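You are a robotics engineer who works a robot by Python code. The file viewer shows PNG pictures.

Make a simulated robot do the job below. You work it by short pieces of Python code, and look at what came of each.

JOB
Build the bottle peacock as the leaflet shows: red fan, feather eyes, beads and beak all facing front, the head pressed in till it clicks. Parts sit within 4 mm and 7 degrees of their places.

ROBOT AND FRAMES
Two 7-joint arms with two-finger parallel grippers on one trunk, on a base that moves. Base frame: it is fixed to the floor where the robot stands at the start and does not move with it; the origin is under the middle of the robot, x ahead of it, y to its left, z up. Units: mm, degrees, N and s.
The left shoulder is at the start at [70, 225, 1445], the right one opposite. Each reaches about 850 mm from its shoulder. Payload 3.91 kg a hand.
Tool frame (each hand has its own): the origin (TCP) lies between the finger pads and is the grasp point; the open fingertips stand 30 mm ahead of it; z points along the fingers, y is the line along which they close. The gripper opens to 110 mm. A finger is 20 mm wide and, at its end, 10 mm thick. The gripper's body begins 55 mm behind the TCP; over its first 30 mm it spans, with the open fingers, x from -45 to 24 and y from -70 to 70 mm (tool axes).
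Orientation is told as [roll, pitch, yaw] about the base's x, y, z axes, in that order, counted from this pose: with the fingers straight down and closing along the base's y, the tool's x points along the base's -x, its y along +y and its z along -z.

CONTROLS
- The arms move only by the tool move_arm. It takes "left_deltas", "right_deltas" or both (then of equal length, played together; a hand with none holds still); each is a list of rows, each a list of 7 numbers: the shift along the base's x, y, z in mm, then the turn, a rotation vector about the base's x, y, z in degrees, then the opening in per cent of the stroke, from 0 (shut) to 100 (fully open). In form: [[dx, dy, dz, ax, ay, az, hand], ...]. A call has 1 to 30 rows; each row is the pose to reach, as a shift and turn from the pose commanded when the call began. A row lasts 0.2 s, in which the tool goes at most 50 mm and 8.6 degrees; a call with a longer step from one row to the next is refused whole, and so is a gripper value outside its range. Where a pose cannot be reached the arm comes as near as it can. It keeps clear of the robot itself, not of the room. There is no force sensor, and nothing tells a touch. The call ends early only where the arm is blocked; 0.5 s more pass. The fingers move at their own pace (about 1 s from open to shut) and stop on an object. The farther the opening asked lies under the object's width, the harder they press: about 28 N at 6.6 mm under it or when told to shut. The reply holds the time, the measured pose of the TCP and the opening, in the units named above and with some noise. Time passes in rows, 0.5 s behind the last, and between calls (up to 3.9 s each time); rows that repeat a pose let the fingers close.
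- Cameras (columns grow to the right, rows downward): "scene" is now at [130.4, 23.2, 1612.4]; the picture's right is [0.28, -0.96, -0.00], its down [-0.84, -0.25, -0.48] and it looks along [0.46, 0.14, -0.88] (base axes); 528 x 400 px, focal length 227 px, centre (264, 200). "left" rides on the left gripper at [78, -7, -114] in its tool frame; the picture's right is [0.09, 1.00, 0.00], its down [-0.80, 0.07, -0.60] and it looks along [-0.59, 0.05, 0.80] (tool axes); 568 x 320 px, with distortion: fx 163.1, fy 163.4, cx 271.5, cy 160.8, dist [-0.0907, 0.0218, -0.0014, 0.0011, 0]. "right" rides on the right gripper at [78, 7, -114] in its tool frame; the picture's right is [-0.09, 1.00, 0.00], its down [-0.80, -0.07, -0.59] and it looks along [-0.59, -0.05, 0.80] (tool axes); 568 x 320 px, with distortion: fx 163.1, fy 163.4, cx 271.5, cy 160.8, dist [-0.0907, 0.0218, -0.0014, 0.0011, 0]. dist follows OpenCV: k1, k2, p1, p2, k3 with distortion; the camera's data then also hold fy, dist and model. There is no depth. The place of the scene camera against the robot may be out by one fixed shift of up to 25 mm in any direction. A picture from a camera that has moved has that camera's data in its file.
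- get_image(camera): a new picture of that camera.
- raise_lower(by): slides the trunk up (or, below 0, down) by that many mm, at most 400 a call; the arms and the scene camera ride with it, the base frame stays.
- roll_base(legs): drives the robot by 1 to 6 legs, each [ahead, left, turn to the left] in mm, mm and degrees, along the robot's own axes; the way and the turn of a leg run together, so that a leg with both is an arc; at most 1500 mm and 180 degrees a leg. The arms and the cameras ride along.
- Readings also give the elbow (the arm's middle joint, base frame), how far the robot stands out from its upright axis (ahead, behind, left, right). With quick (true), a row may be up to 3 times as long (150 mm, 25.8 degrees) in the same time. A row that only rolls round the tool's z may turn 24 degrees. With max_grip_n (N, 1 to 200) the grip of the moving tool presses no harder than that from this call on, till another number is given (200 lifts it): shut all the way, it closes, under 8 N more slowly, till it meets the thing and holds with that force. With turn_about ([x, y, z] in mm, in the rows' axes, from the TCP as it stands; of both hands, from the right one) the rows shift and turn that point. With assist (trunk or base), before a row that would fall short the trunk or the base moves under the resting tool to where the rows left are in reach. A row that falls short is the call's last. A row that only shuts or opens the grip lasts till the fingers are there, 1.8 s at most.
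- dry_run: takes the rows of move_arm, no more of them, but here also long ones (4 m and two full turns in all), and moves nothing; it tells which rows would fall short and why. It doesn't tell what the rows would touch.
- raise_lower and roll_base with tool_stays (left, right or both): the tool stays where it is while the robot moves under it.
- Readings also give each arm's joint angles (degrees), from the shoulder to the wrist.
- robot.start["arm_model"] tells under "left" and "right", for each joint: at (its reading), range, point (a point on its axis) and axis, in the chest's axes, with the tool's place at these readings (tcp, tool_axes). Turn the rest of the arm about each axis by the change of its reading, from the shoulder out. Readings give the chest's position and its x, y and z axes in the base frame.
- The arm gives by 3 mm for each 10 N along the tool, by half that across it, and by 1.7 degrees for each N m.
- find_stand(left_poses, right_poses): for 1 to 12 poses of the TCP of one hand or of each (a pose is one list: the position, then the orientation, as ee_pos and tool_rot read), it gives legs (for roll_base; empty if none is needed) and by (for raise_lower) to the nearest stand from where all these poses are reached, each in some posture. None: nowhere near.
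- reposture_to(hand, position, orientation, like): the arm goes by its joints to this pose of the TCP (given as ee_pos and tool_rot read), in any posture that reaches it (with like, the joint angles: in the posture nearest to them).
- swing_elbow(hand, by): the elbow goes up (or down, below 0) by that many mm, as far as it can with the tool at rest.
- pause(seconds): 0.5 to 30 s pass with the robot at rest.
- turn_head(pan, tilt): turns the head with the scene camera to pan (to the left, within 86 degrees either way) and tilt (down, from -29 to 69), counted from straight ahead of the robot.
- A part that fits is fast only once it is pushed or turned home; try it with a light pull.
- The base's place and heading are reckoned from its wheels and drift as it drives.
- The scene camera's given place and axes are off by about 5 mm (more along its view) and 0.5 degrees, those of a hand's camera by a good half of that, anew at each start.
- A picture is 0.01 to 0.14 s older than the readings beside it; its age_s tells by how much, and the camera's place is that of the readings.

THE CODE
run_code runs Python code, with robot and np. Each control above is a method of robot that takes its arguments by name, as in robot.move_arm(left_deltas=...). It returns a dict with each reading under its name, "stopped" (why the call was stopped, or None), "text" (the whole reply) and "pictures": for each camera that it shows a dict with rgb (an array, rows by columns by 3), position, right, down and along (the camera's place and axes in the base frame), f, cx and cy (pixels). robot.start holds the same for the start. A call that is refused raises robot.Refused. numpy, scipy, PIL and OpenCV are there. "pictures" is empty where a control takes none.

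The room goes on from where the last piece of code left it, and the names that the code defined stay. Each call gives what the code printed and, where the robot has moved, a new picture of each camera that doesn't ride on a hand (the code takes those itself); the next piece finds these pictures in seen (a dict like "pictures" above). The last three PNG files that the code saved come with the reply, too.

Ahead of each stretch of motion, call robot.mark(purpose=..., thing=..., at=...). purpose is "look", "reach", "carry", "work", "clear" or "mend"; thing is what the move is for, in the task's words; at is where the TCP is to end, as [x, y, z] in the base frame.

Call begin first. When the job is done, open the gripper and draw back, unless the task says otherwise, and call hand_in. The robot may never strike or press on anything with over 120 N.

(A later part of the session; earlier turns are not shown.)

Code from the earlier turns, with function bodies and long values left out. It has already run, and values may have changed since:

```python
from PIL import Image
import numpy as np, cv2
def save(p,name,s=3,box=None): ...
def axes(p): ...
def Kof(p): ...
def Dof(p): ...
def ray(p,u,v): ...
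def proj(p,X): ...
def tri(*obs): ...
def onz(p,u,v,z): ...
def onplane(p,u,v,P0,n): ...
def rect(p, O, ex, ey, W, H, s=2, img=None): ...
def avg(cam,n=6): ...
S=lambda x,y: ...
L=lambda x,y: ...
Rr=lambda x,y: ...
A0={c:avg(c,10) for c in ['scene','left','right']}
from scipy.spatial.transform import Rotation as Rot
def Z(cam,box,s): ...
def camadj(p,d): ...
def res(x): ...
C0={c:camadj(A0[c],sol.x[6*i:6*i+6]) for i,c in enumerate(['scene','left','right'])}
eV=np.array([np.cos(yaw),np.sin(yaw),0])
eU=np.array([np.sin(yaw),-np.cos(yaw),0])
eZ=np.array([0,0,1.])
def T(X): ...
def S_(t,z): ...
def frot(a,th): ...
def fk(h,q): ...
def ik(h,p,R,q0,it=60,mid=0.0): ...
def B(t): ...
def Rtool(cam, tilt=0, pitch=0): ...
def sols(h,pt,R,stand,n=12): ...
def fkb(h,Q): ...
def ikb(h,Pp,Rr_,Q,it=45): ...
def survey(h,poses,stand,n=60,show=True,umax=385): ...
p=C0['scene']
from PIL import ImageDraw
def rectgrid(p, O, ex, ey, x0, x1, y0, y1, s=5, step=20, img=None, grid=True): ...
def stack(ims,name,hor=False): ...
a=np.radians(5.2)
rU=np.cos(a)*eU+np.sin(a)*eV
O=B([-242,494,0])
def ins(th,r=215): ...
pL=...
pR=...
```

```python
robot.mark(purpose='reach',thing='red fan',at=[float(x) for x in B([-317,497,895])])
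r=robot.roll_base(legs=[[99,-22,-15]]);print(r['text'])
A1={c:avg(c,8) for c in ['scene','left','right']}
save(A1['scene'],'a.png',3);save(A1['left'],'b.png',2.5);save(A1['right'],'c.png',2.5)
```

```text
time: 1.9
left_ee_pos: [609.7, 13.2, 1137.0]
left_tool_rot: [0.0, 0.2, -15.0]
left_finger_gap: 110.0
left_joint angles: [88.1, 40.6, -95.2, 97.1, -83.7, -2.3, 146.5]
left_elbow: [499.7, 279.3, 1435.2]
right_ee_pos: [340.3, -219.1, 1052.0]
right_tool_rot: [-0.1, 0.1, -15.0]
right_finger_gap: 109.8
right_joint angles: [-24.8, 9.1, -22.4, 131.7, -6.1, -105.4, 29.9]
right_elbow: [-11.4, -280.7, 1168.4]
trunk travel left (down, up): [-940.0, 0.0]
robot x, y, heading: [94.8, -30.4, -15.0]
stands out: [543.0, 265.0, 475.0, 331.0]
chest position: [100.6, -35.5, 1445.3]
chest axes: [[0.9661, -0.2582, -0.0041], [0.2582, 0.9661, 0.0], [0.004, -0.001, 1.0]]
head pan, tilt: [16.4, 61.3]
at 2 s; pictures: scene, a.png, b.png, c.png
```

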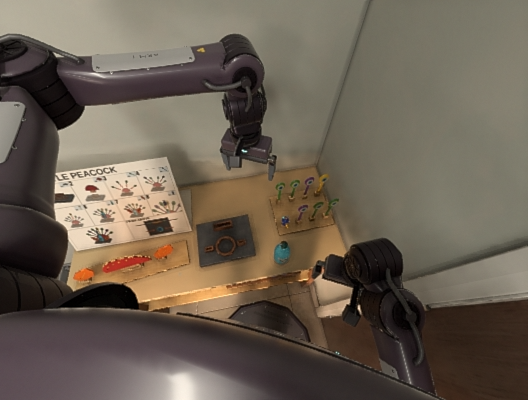

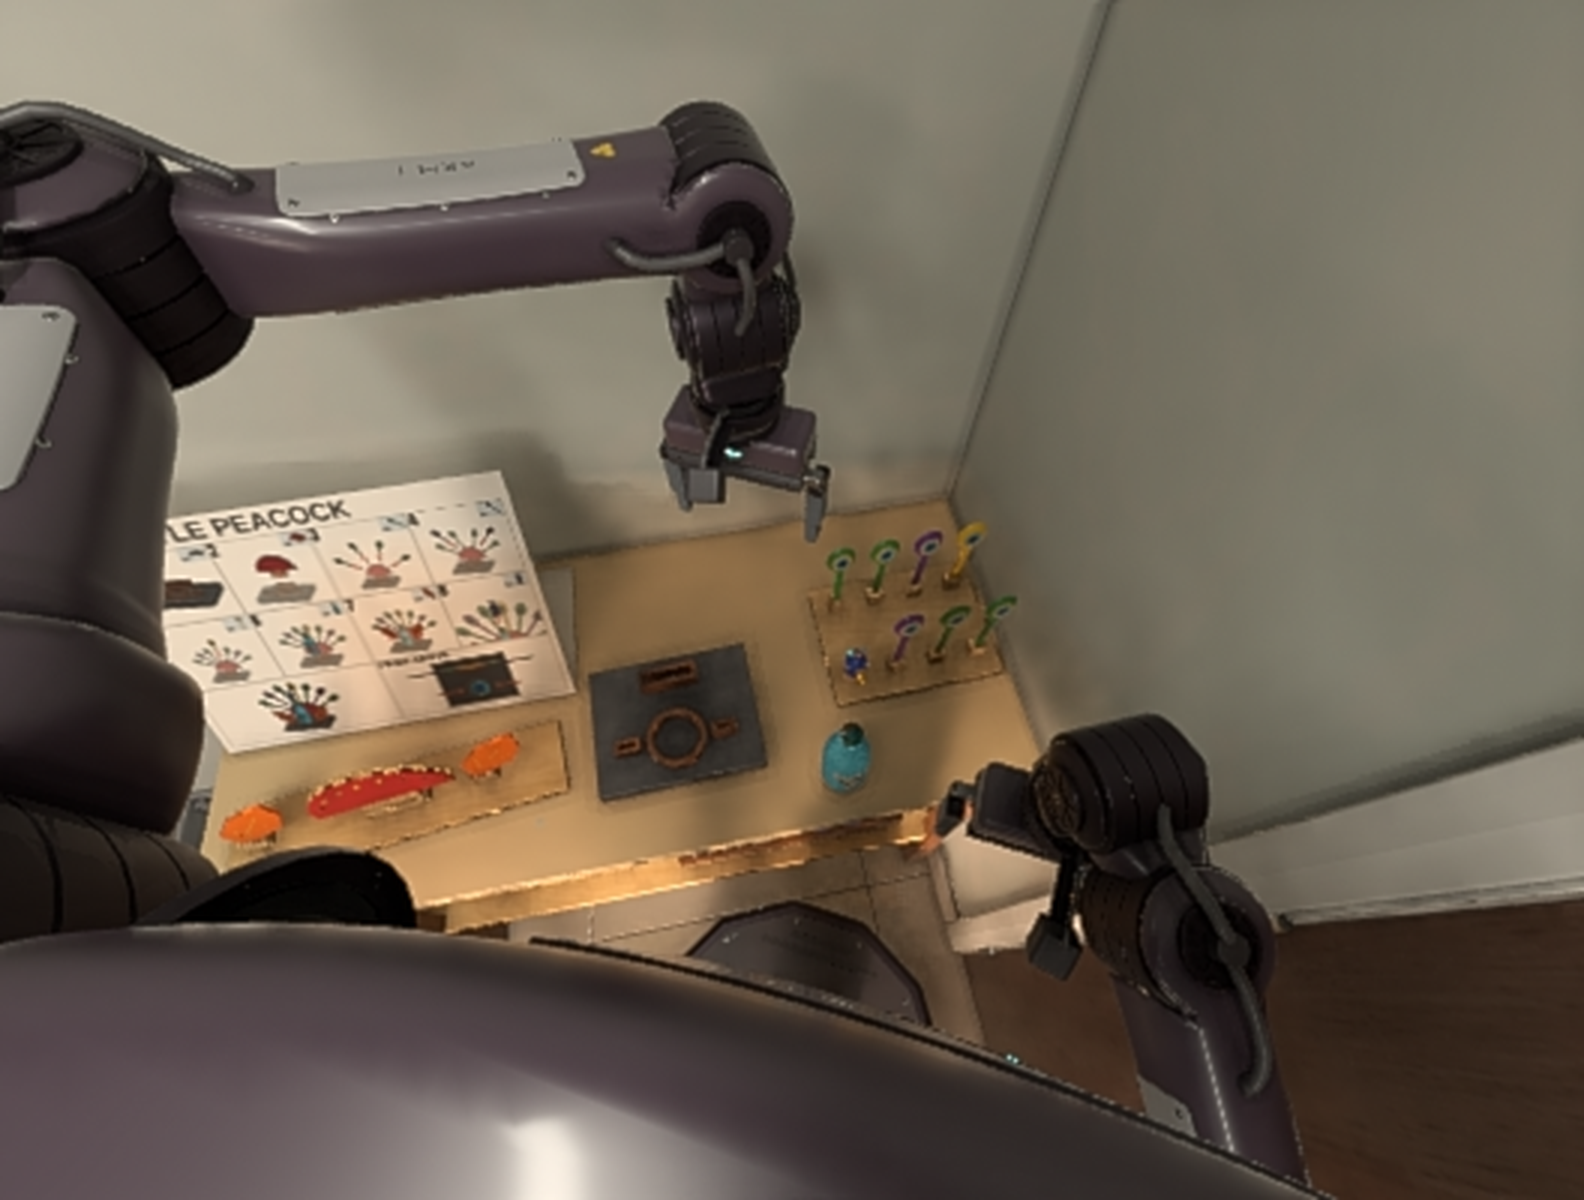

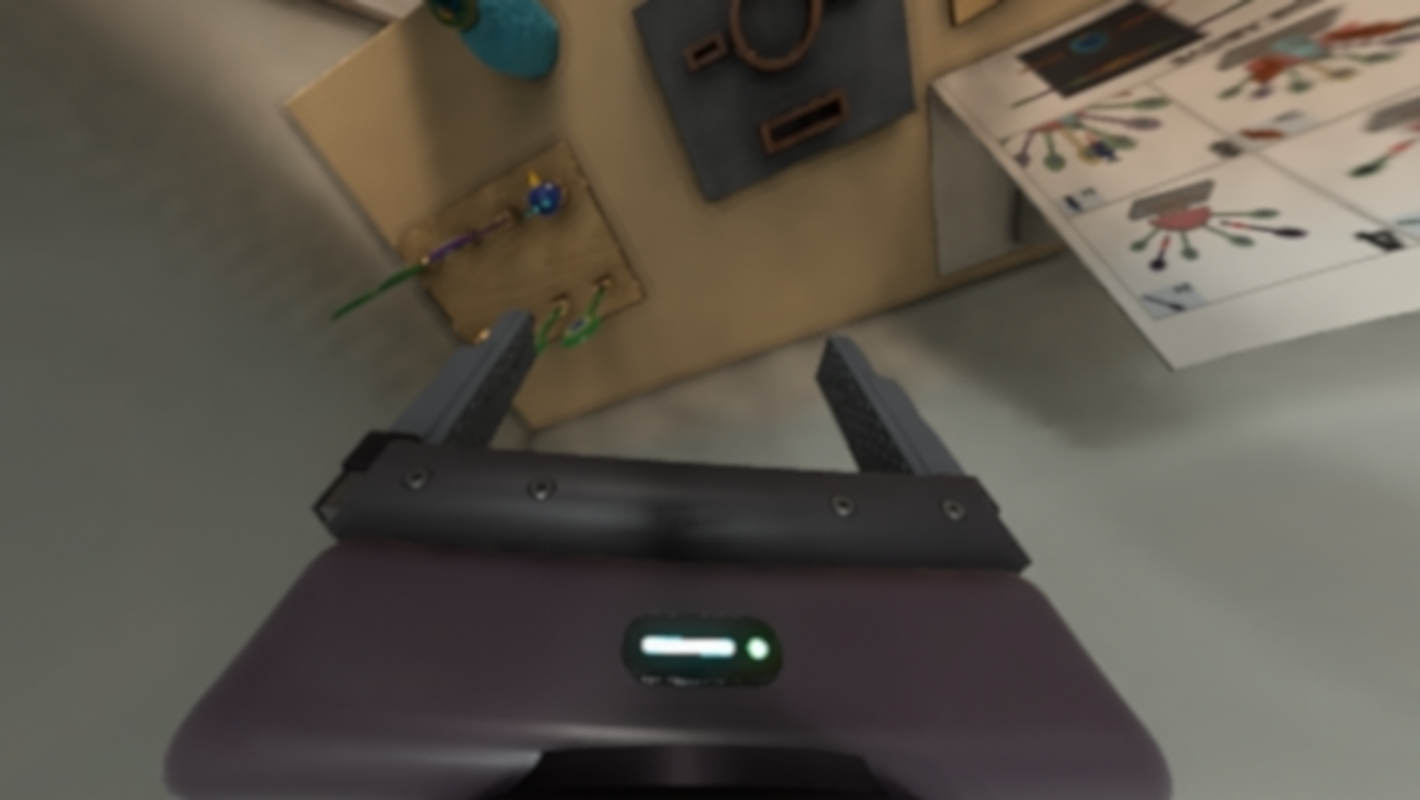

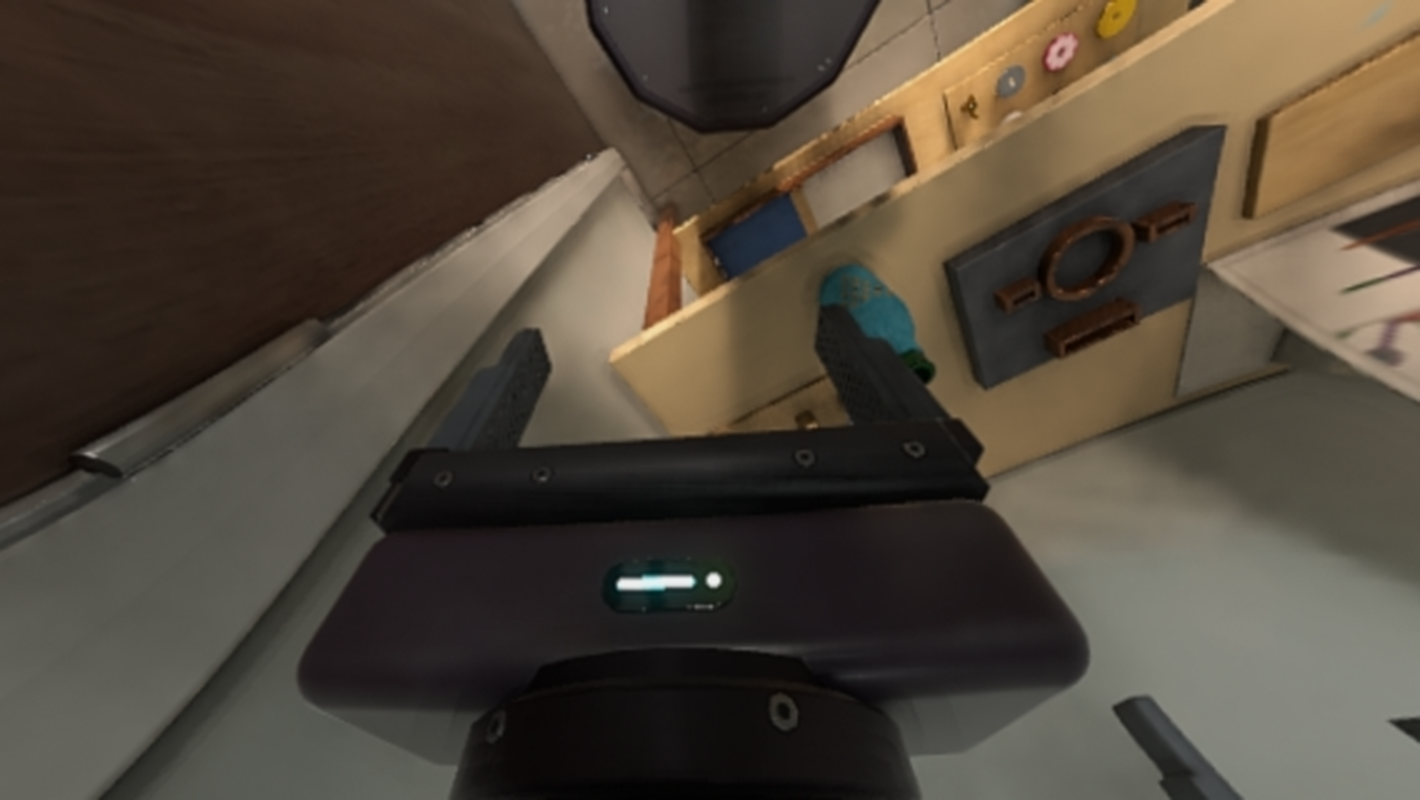

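```python
from scipy.spatial.transform import Slerp
from scipy.interpolate import PchipInterpolator
R0=np.diag([-1.,1,-1])
def rotm(rpy): return Rot.from_euler('xyz',rpy,degrees=True).as_matrix()@R0
def rpy(R): return Rot.from_matrix(R@R0.T).as_euler('xyz',degrees=True)
def meas(n=8):
    rs=[robot.get_image(camera='scene') for i in range(n)];o={}
    for h in('left','right'):
        o[h]=(np.mean([r[h+'_ee_pos'] for r in rs],0),Rot.from_matrix([rotm(r[h+'_tool_rot']) for r in rs]).mean().as_matrix(),np.mean([r[h+'_finger_gap'] for r in rs]))
    return o
r=robot.get_image(camera='scene');print(r.keys())
m=meas();CMD={h:[m[h][0],m[h][1],100.] for h in m}
print(CMD)
def plan(h,wps,vmm=32,vdeg=6.5,hold=0,start=None,ease=True):
    # wps: list of (pos base, R, grip%) ; smooth path through them
    p0,Rs,g0=start or CMD[h];Pp=[p0]+[np.asarray(w[0],float) for w in wps];Rl=[Rs]+[w[1] for w in wps];G=[g0]+[w[2] for w in wps]
    sp=[w[3] if len(w)>3 else vmm for w in wps]
    d=[max(np.linalg.norm(Pp[i+1]-Pp[i])/sp[i],np.degrees(Rot.from_matrix(Rl[i+1]@Rl[i].T).magnitude())/vdeg,.3) for i in range(len(wps))]
    t=np.r_[0,np.cumsum(d)];Tm=np.array([eU,eV,eZ])
    fp=PchipInterpolator(t,np.array(Pp)@Tm.T);sl=Slerp(t,Rot.from_matrix(Rl))
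    n=max(1,int(np.ceil(t[-1]+(1 if ease and t[-1]>2 else 0))))
    while True:
        w=np.ones(n)
        if ease and n>2: w[0]=w[-1]=.5
        ts=np.minimum(np.cumsum(w)/w.sum()*t[-1],t[-1])
        ps=fp(ts)@Tm;Rr_=sl(ts).as_matrix()
        st=np.linalg.norm(np.diff(np.vstack([p0,ps]),axis=0),axis=1).max()
        if st<48: break
        n+=1
    gs=np.interp(ts,t,G);rows=[[*(p-p0),*np.degrees(Rot.from_matrix(R@Rs.T).as_rotvec()),g] for p,R,g in zip(ps,Rr_,gs)]
    rows+= [rows[-1]]*hold
    return [[round(float(x),3) for x in r_] for r_ in rows],[ps[-1],Rr_[-1],float(gs[-1])]
def report(r,h='left'):
    p=np.array(r[h+'_ee_pos']);R=rotm(r[h+'_tool_rot'])
    print(h,'stopped',r['stopped'],'uvz',T(p),'err',T(p-CMD[h][0]),'rot err',T(np.degrees(Rot.from_matrix(R@CMD[h][1].T).as_rotvec())),'gap',r[h+'_finger_gap'],'\n  q',r[h+'_joint angles'],'elbow',T(r[h+'_elbow']),'chest z',r['chest position'][2],'t',r['time'])
def dry(h,wps,**k):
    rows,e=plan(h,wps,**k);r=robot.dry_run(**{h+'_deltas':rows[:30]});print(len(rows),'rows:',r['text'].split('\ntime')[0][:600]);return r
def go(h,wps,grip_n=None,**k):
    rows,e=plan(h,wps,**k);kw={h+'_deltas':rows}
    if grip_n: kw['max_grip_n']=grip_n
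    r=robot.move_arm(**kw);CMD[h]=e;report(r,h)
    if r['stopped'] or 'short' in r['text']: print(r['text'][:500])
    return r
def mark(p,t,at): robot.mark(purpose=p,thing=t,at=[round(float(x),1) for x in at])
def Rz(a): return frot(eZ,np.radians(a))
pct=lambda mm:mm/1.1
w1=[(B([30,555,1050]),Rz(25)@Rtool('L'),pct(80))]
w2=[(B([-200,515,1020]),Rz(8)@Rtool('L'),pct(60)),(B([-317,497,985]),Rz(5.2)@Rtool('L'),pct(50))]
dry('left',w1+w2+[(B([-317,497,895]),Rz(5.2)@Rtool('L'),pct(50))])
```

```text
dict_keys(['stopped', 'text', 'taken', 'pictures'])
Traceback (most recent call last):
  File "code15", line 13, in <module>
    m=meas();CMD={h:[m[h][0],m[h][1],100.] for h in m}
  File "code15", line 10, in meas
    o[h]=(np.mean([r[h+'_ee_pos'] for r in rs],0),Rot.from_matrix([rotm(r[h+'_tool_rot']) for r in rs]).mean().as_matrix(),np.mean([r[h+'_finger_gap'] for r in rs]))
                   ~^^^^^^^^^^^^^
KeyError: 'left_ee_pos'
at 2 s; pictures: none, as the robot has not moved
```

```python
print(r['text'],r['taken'])
np.set_printoptions(precision=2,suppress=True,linewidth=160)
for i in range(4):
    p=robot.get_image(camera='left')['pictures']['left'];print(p['position'],p['along']*100,p['right']*100)
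print({k:v for k,v in seen['scene'].items() if k!='rgb'})
CMD={'left':[np.array([609.7,13.2,1137.0]),rotm([0,.2,-15.0]),100.],'right':[np.array([340.3,-219.1,1052.0]),rotm([-.1,.1,-15.0]),100.]}
for h,st in(('left',robot.start),('right',robot.start)):
    R=rotm(st[h+'_tool_rot']);print(R.T@(A0[h]['position']-st[h+'_ee_pos']),axes(A0[h])@R*100)
    R=CMD[h][1];print(R.T@(A1[h]['position']-CMD[h][0]),axes(A1[h])@R*100)
def plan(h,wps,vmm=32,vdeg=6.5,hold=0,start=None,ease=True):
    p0,Rs,g0=start or CMD[h];Pp=[p0]+[np.asarray(w[0],float) for w in wps];Rl=[Rs]+[w[1] for w in wps];G=[g0]+[w[2] for w in wps]
    sp=[w[3] if len(w)>3 else vmm for w in wps]
    d=[max(np.linalg.norm(Pp[i+1]-Pp[i])/sp[i],np.degrees(Rot.from_matrix(Rl[i+1]@Rl[i].T).magnitude())/vdeg,.3) for i in range(len(wps))]
    t=np.r_[0,np.cumsum(d)];Tm=np.array([eU,eV,eZ])
    fp=PchipInterpolator(t,np.array(Pp)@Tm.T);sl=Slerp(t,Rot.from_matrix(Rl))
    n=max(1,int(np.ceil(t[-1]+(1 if ease and t[-1]>2 else 0))))
    while True:
        w=np.ones(n)
        if ease and n>2: w[0]=w[-1]=.5
        ts=np.minimum(np.cumsum(w)/w.sum()*t[-1],t[-1])
        ps=fp(ts)@Tm;Rr_=sl(ts).as_matrix()
        st=np.linalg.norm(np.diff(np.vstack([p0,ps]),axis=0),axis=1).max()
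        if st<48: break
        n+=1
    gs=np.interp(ts,t,G);rows=[[*(p-p0),*np.degrees(Rot.from_matrix(R@Rs.T).as_rotvec()),g] for p,R,g in zip(ps,Rr_,gs)]
    rows+= [rows[-1]]*hold
    return [[round(float(x),3) for x in r_] for r_ in rows],[ps[-1],Rr_[-1],float(gs[-1])]
def report(r,h='left'):
    p=np.array(r[h+'_ee_pos']);R=rotm(r[h+'_tool_rot'])
    print(h,'stopped',r['stopped'],'uvz',T(p),'err',T(p-CMD[h][0]),'rot err',T(np.degrees(Rot.from_matrix(R@CMD[h][1].T).as_rotvec())),'gap',r[h+'_finger_gap'],'\n  q',r[h+'_joint angles'],'elbow',T(r[h+'_elbow']),'chest z',r['chest position'][2],'t',r['time'])
def dry(h,wps,**k):
    rows,e=plan(h,wps,**k);r=robot.dry_run(**{h+'_deltas':rows[:30]});print(len(rows),'rows:',r['text'].split('\ntime')[0][:600]);return r
def go(h,wps,grip_n=None,**k):
    rows,e=plan(h,wps,**k);kw={h+'_deltas':rows}
    if grip_n: kw['max_grip_n']=grip_n
    r=robot.move_arm(**kw);CMD[h]=e;report(r,h)
    if r['stopped'] or 'short' in r['text']: print(r['text'][:500])
    return r
def mark(p,t,at): robot.mark(purpose=p,thing=t,at=[round(float(x),1) for x in at])
def Rz(a): return frot(eZ,np.radians(a))
pct=lambda mm:mm/1.1
w1=[(B([30,555,1050]),Rz(25)@Rtool('L'),pct(80))]
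w2=[(B([-200,515,1020]),Rz(8)@Rtool('L'),pct(60)),(B([-317,497,985]),Rz(5.2)@Rtool('L'),pct(50))]
r=dry('left',w1+w2+[(B([-317,497,895]),Rz(5.2)@Rtool('L'),pct(50))])
```

```text
taken 
[ 532.7   26.5 1251.3] [ 58.32 -10.35 -80.57] [17.21 98.5  -0.2 ]
[ 532.7   26.5 1251.3] [ 58.32 -10.35 -80.57] [17.21 98.5  -0.2 ]
[ 532.7   26.5 1251.3] [ 58.32 -10.35 -80.57] [17.21 98.5  -0.2 ]
[ 532.7   26.5 1251.3] [ 58.32 -10.35 -80.57] [17.21 98.5  -0.2 ]
{'position': array([ 228.5,  -45.9, 1612.3]), 'right': array([ 0.03, -1.  , -0.  ]), 'down': array([-0.88, -0.02, -0.48]), 'along': array([ 0.48,  0.01, -0.88]), 'f': 227.1, 'cx': 264.0, 'cy': 200.0, 'age_s': 0.027}
[  79.31   -7.76 -113.6 ] [[  8.57  99.64   0.26]
 [-80.24   7.05 -59.26]
 [-59.05   4.87  80.55]]
[  78.22   -7.08 -114.03] [[  8.87  99.6    0.23]
 [-80.03   7.28 -59.51]
 [-59.29   5.1   80.36]]
[  77.6     5.5  -114.38] [[ -8.95  99.6   -0.34]
 [-80.09  -7.4  -59.43]
 [-59.22  -5.05  80.41]]
[  76.06    6.29 -114.28] [[ -8.87  99.6    0.06]
 [-80.24  -7.12 -59.25]
 [-59.02  -5.31  80.56]]
21 rows: every row is in reach
at 2 s; pictures: scene
```

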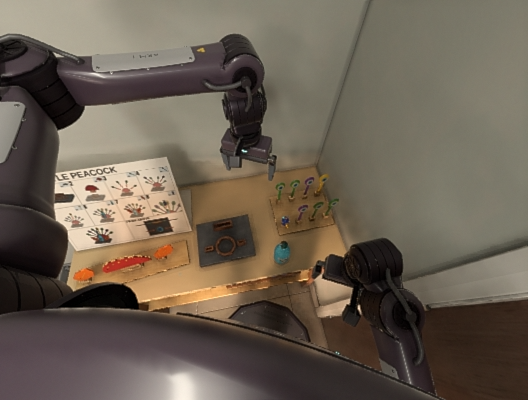

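```python
V={}  # views
def shot(name,cams=('left',),n=8):
    for c in cams: V[name+'_'+c[0]]=avg(c,n)
for c in A0: V['s0_'+c[0]]=A0[c];V['s1_'+c[0]]=A1[c]
w1=[(B([0,550,1040]),Rz(22)@Rtool('L'),pct(80))]
r=go('left',w1);shot('v1')
r=go('left',[(B([-180,512,1015]),Rz(9)@Rtool('L'),pct(65)),(B([-300,499,985]),Rz(5.2)@Rtool('L'),pct(55))]);shot('v2',('left','scene','right'))
save(V['v1_l'],'a.png',4,(100,0,468,200));save(V['v2_l'],'b.png',4,(100,0,468,200));save(V['v2_s'],'c.png',3)
```

```text
left stopped None uvz [  -1.23  547.19 1040.1 ] err [-1.23 -2.81  0.1 ] rot err [ 0.04 -0.09 -0.2 ] gap 79.6 
  q [89.0, 62.5, -117.2, 114.7, -64.1, -11.9, 100.4] elbow [-258.21  512.96 1431.9 ] chest z 1442.8 t 4.4
left stopped None uvz [-300.34  497.14  984.1 ] err [-0.34 -1.86 -0.9 ] rot err [-0.22  0.18  0.4 ] gap 54.8 
  q [78.2, 110.2, -123.6, 108.9, -46.0, -9.3, 28.3] elbow [-401.68  315.77 1449.9 ] chest z 1441.8 t 7.0
at 7 s; pictures: scene, a.png, b.png, c.png
```

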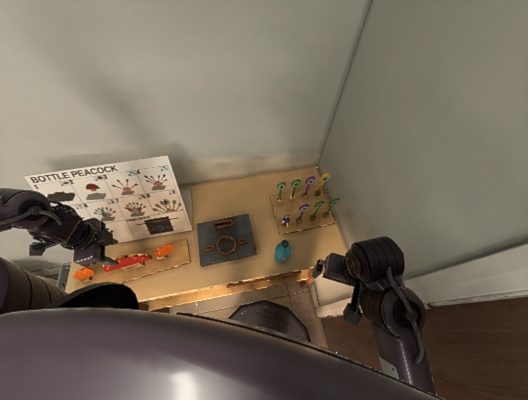

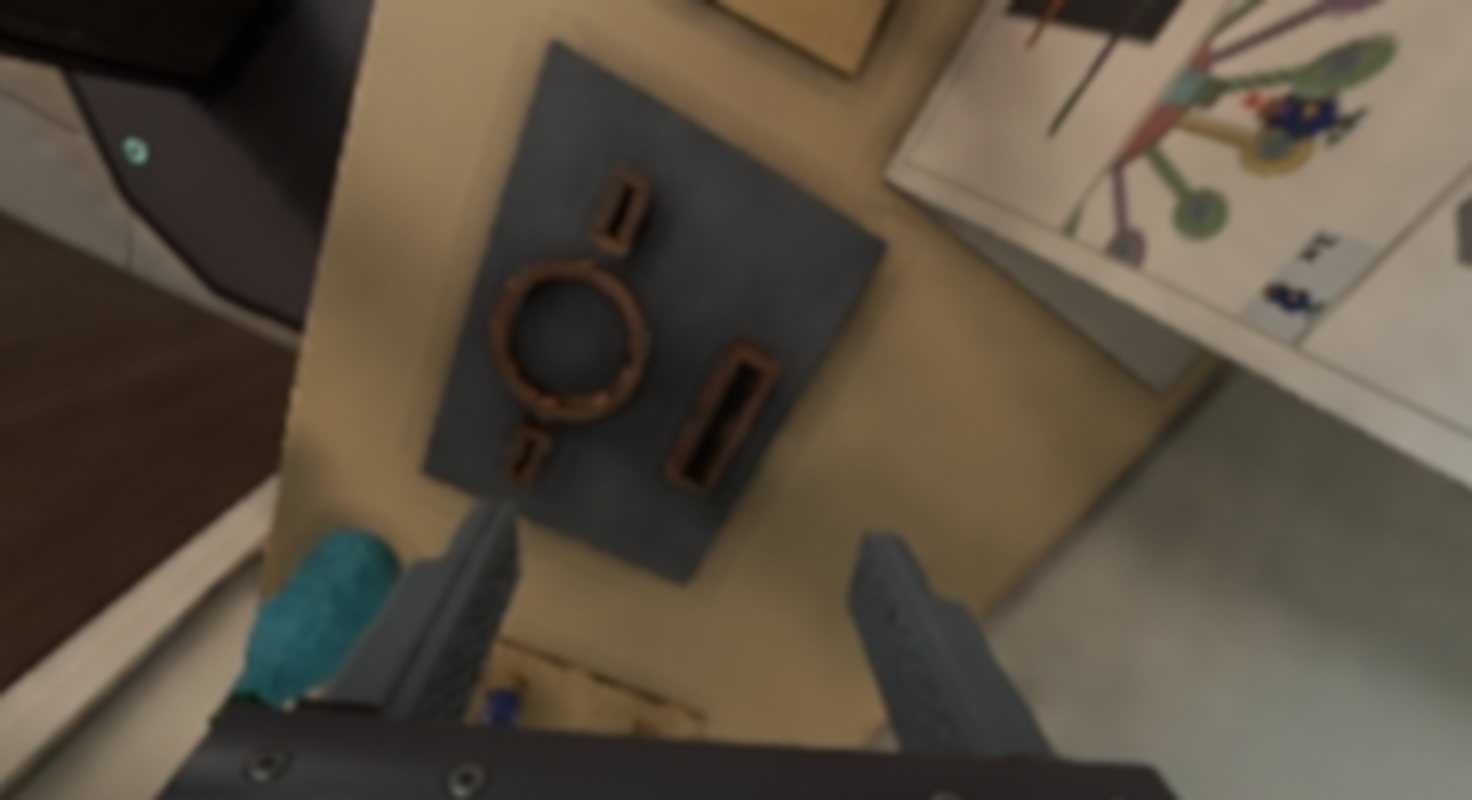

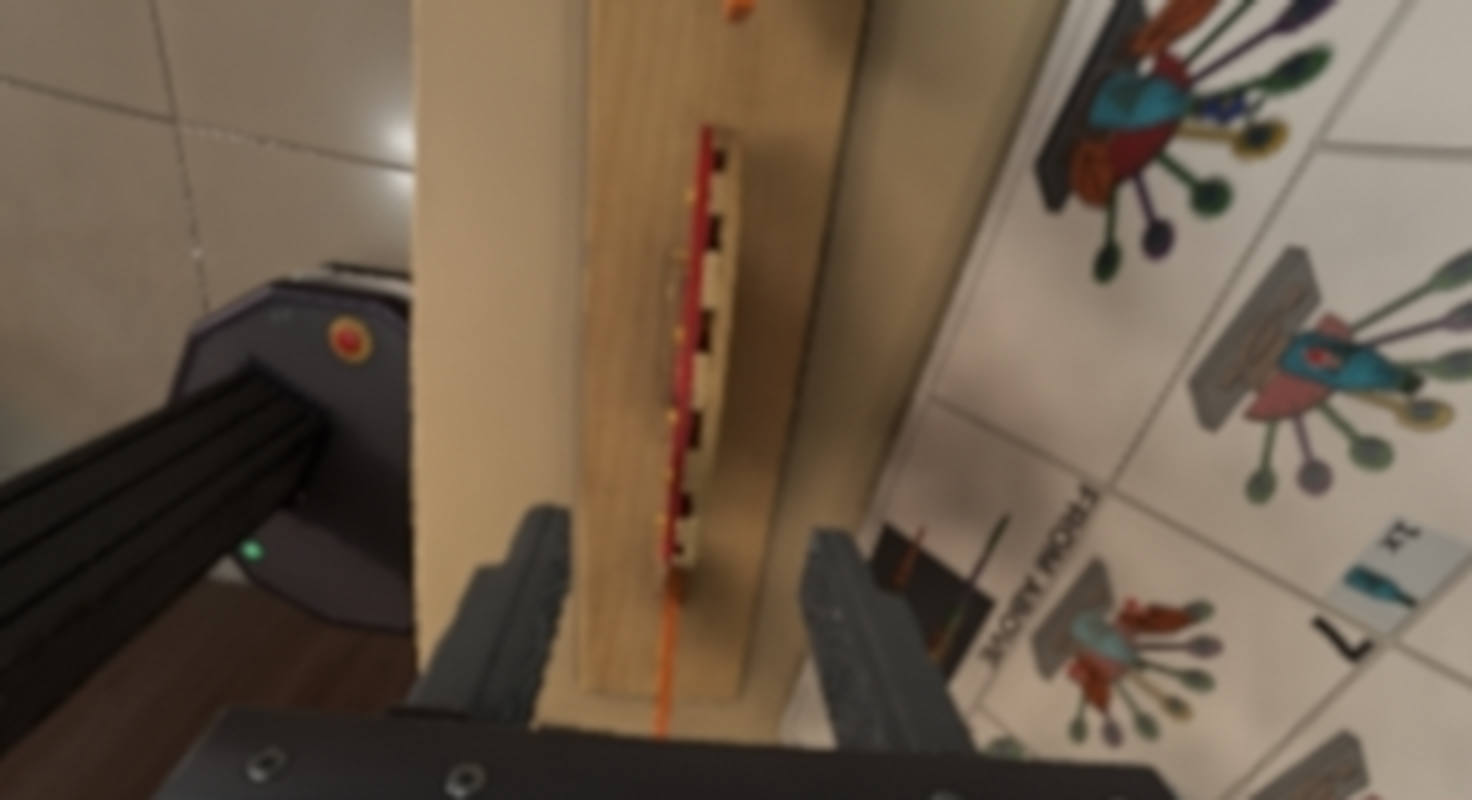

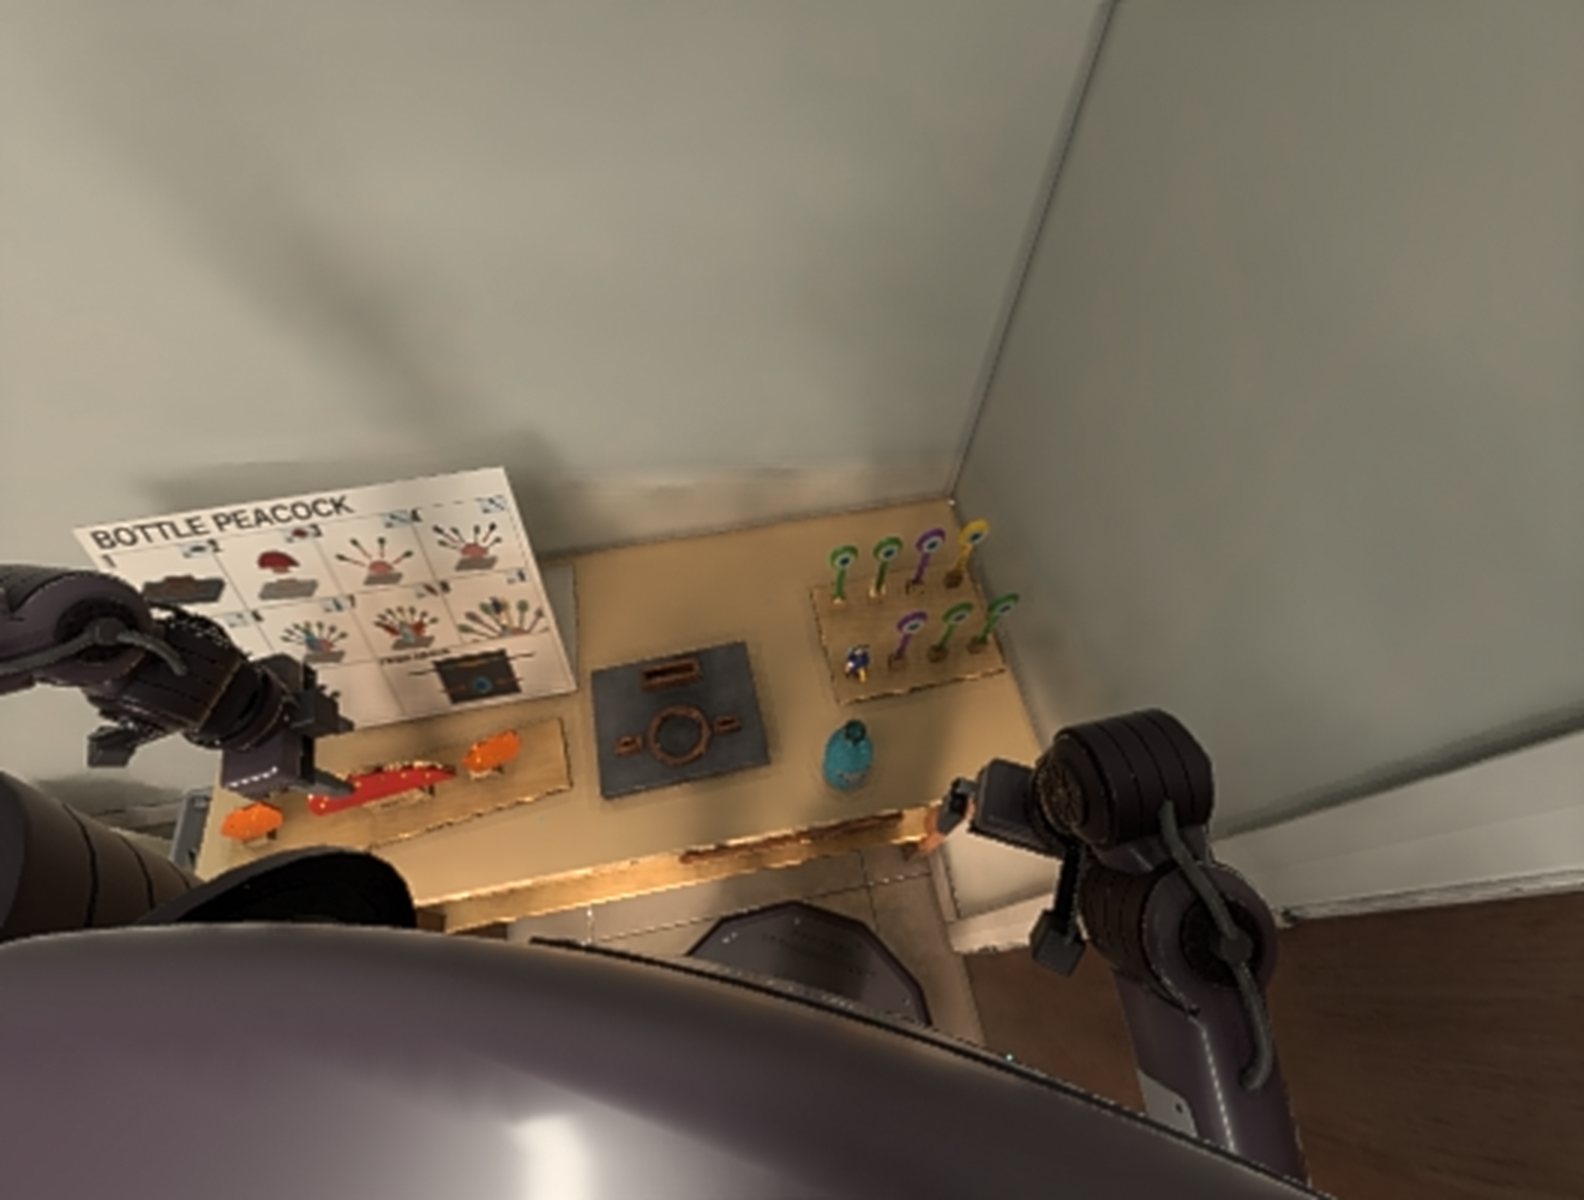

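```python
def top(p,z,u0,u1,v0,v1,s=4,step=20,label=None,gain=1.):
    im=rectgrid(p,B([0,0,z]),eU,eV,u0,u1,v0,v1,s,step,img=np.clip(p['rgb']*gain,0,255).astype(np.uint8))
    if label: ImageDraw.Draw(im).text((30,20),label,fill=(0,255,255))
    return im
def grid(ims,name,nc):
    w=max(i.width for i in ims);h=max(i.height for i in ims);o=Image.new('RGB',(w*nc,h*((len(ims)+nc-1)//nc)))
    for k,i in enumerate(ims): o.paste(i,(w*(k%nc),h*(k//nc)))
    o.save(name)
vs=['s0_l','s1_l','v1_l','s1_r']
grid([top(V[k],820,-105,135,420,620,3,label=k,gain=1.5) for k in vs],'a.png',2)
grid([top(V[k],845,-70,100,440,600,4,label=k,gain=1.7) for k in vs],'b.png',2)
```

```text
at 7 s; pictures: a.png, b.png
```

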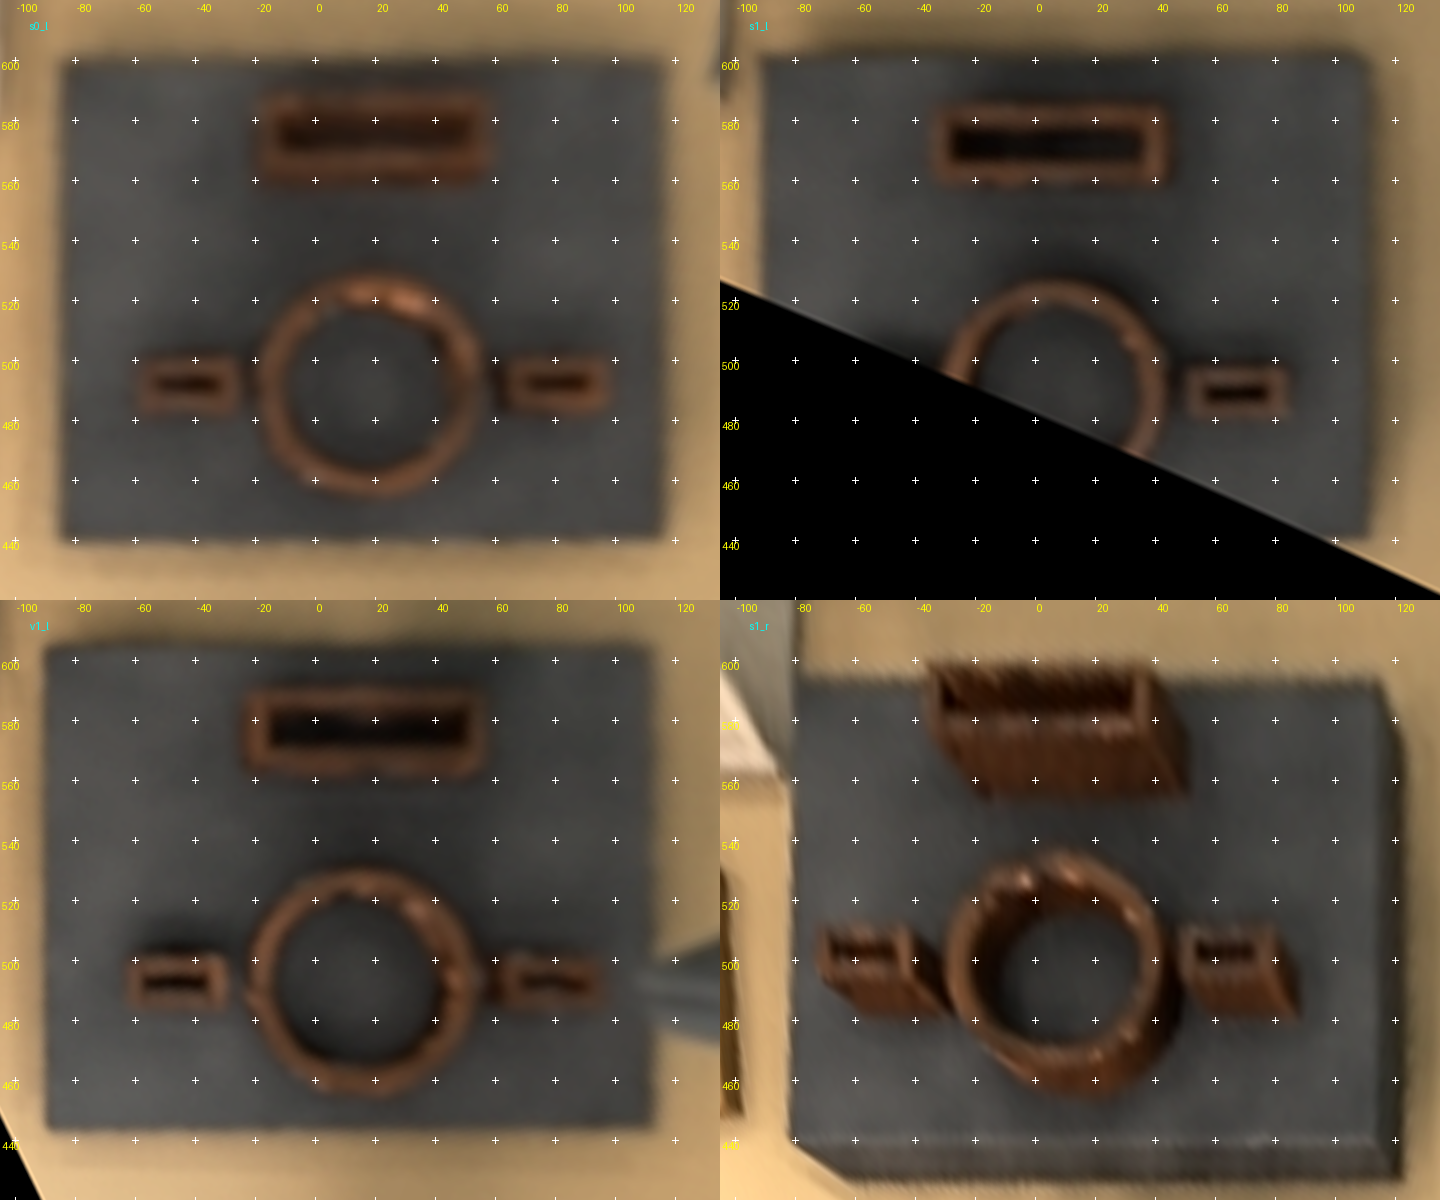

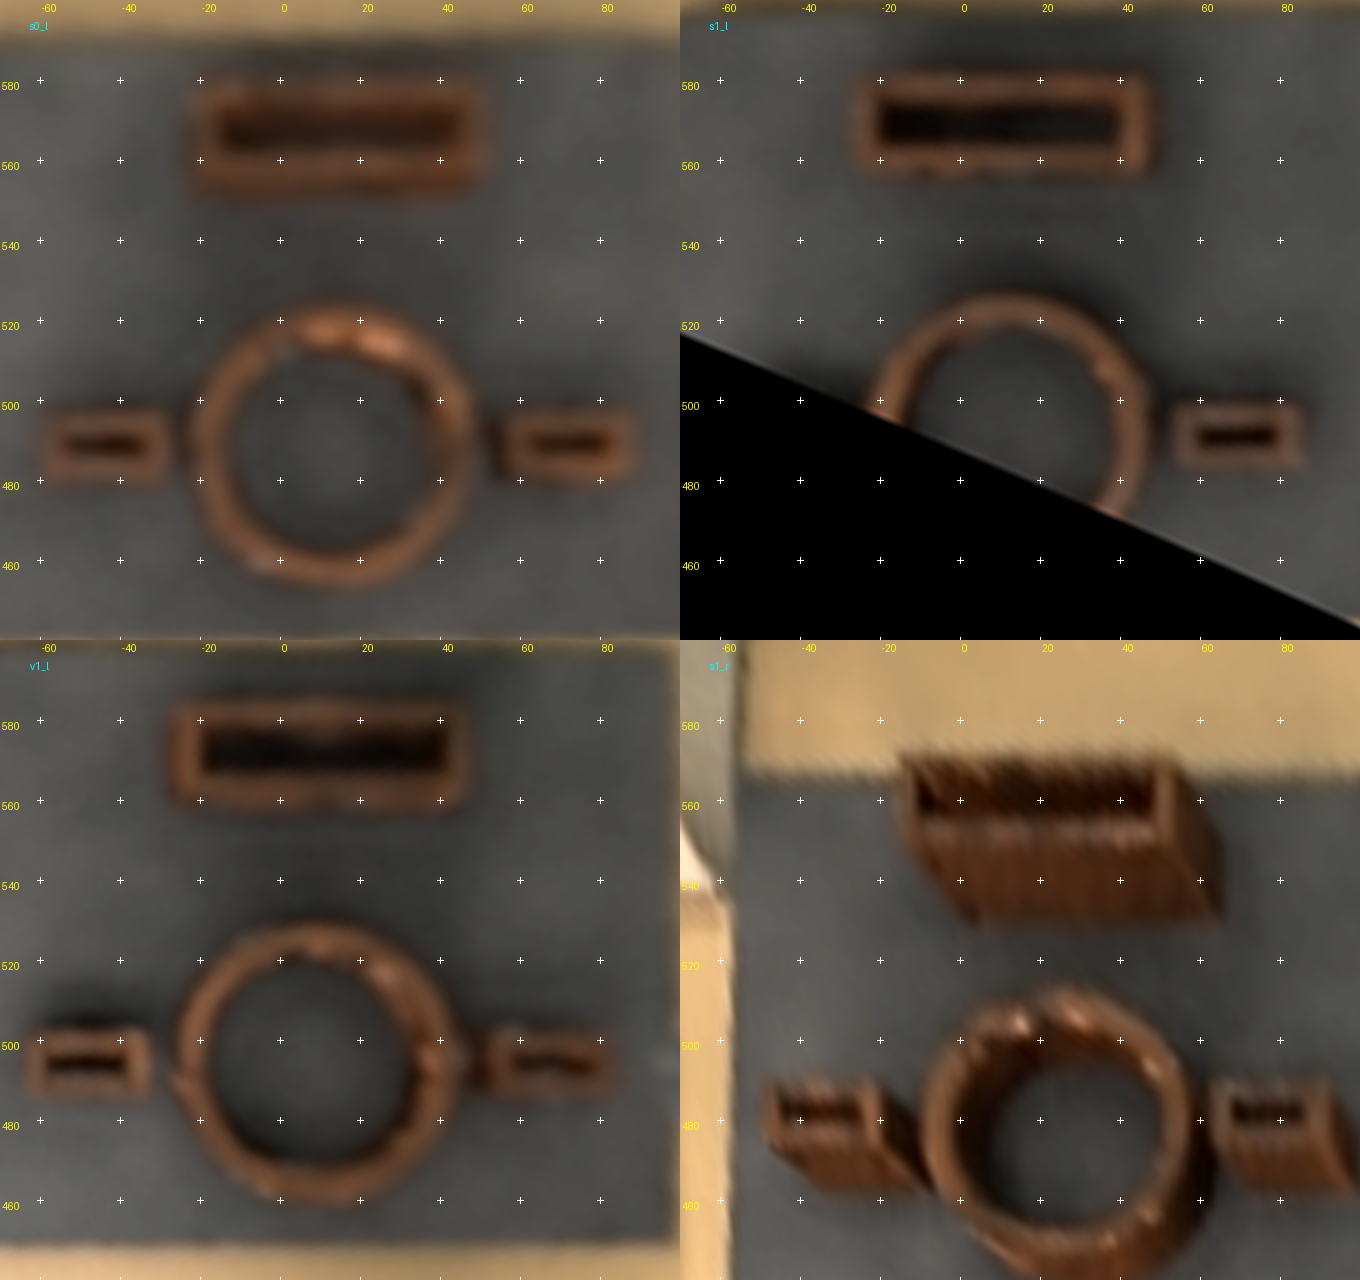

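```python
grid([top(V[k],820,-105,135,420,620,3,label=k,gain=1.5) for k in ['s0_s','v2_s']]+[top(V[k],845,-105,135,420,620,3,label=k,gain=1.5) for k in ['s0_s','v2_s']],'a.png',2)
grid([top(V[k],803,-200,-60,410,610,3,label=k,gain=1.2) for k in ['s0_l','s1_l','v1_l','v2_l','s0_r','s1_r','s0_s','v2_s']],'b.png',4)
im1=top(V['v2_l'],910,-400,-230,465,525,8,10,label='v2_l z910',gain=1.2)
stack([im1]+[rectgrid(V[k],B([-242,494,0]),rU,eZ,-160,10,820,930,5,10) for k in('v2_s',)],'c.png')
```

```text
at 7 s; pictures: a.png, b.png, c.png
```

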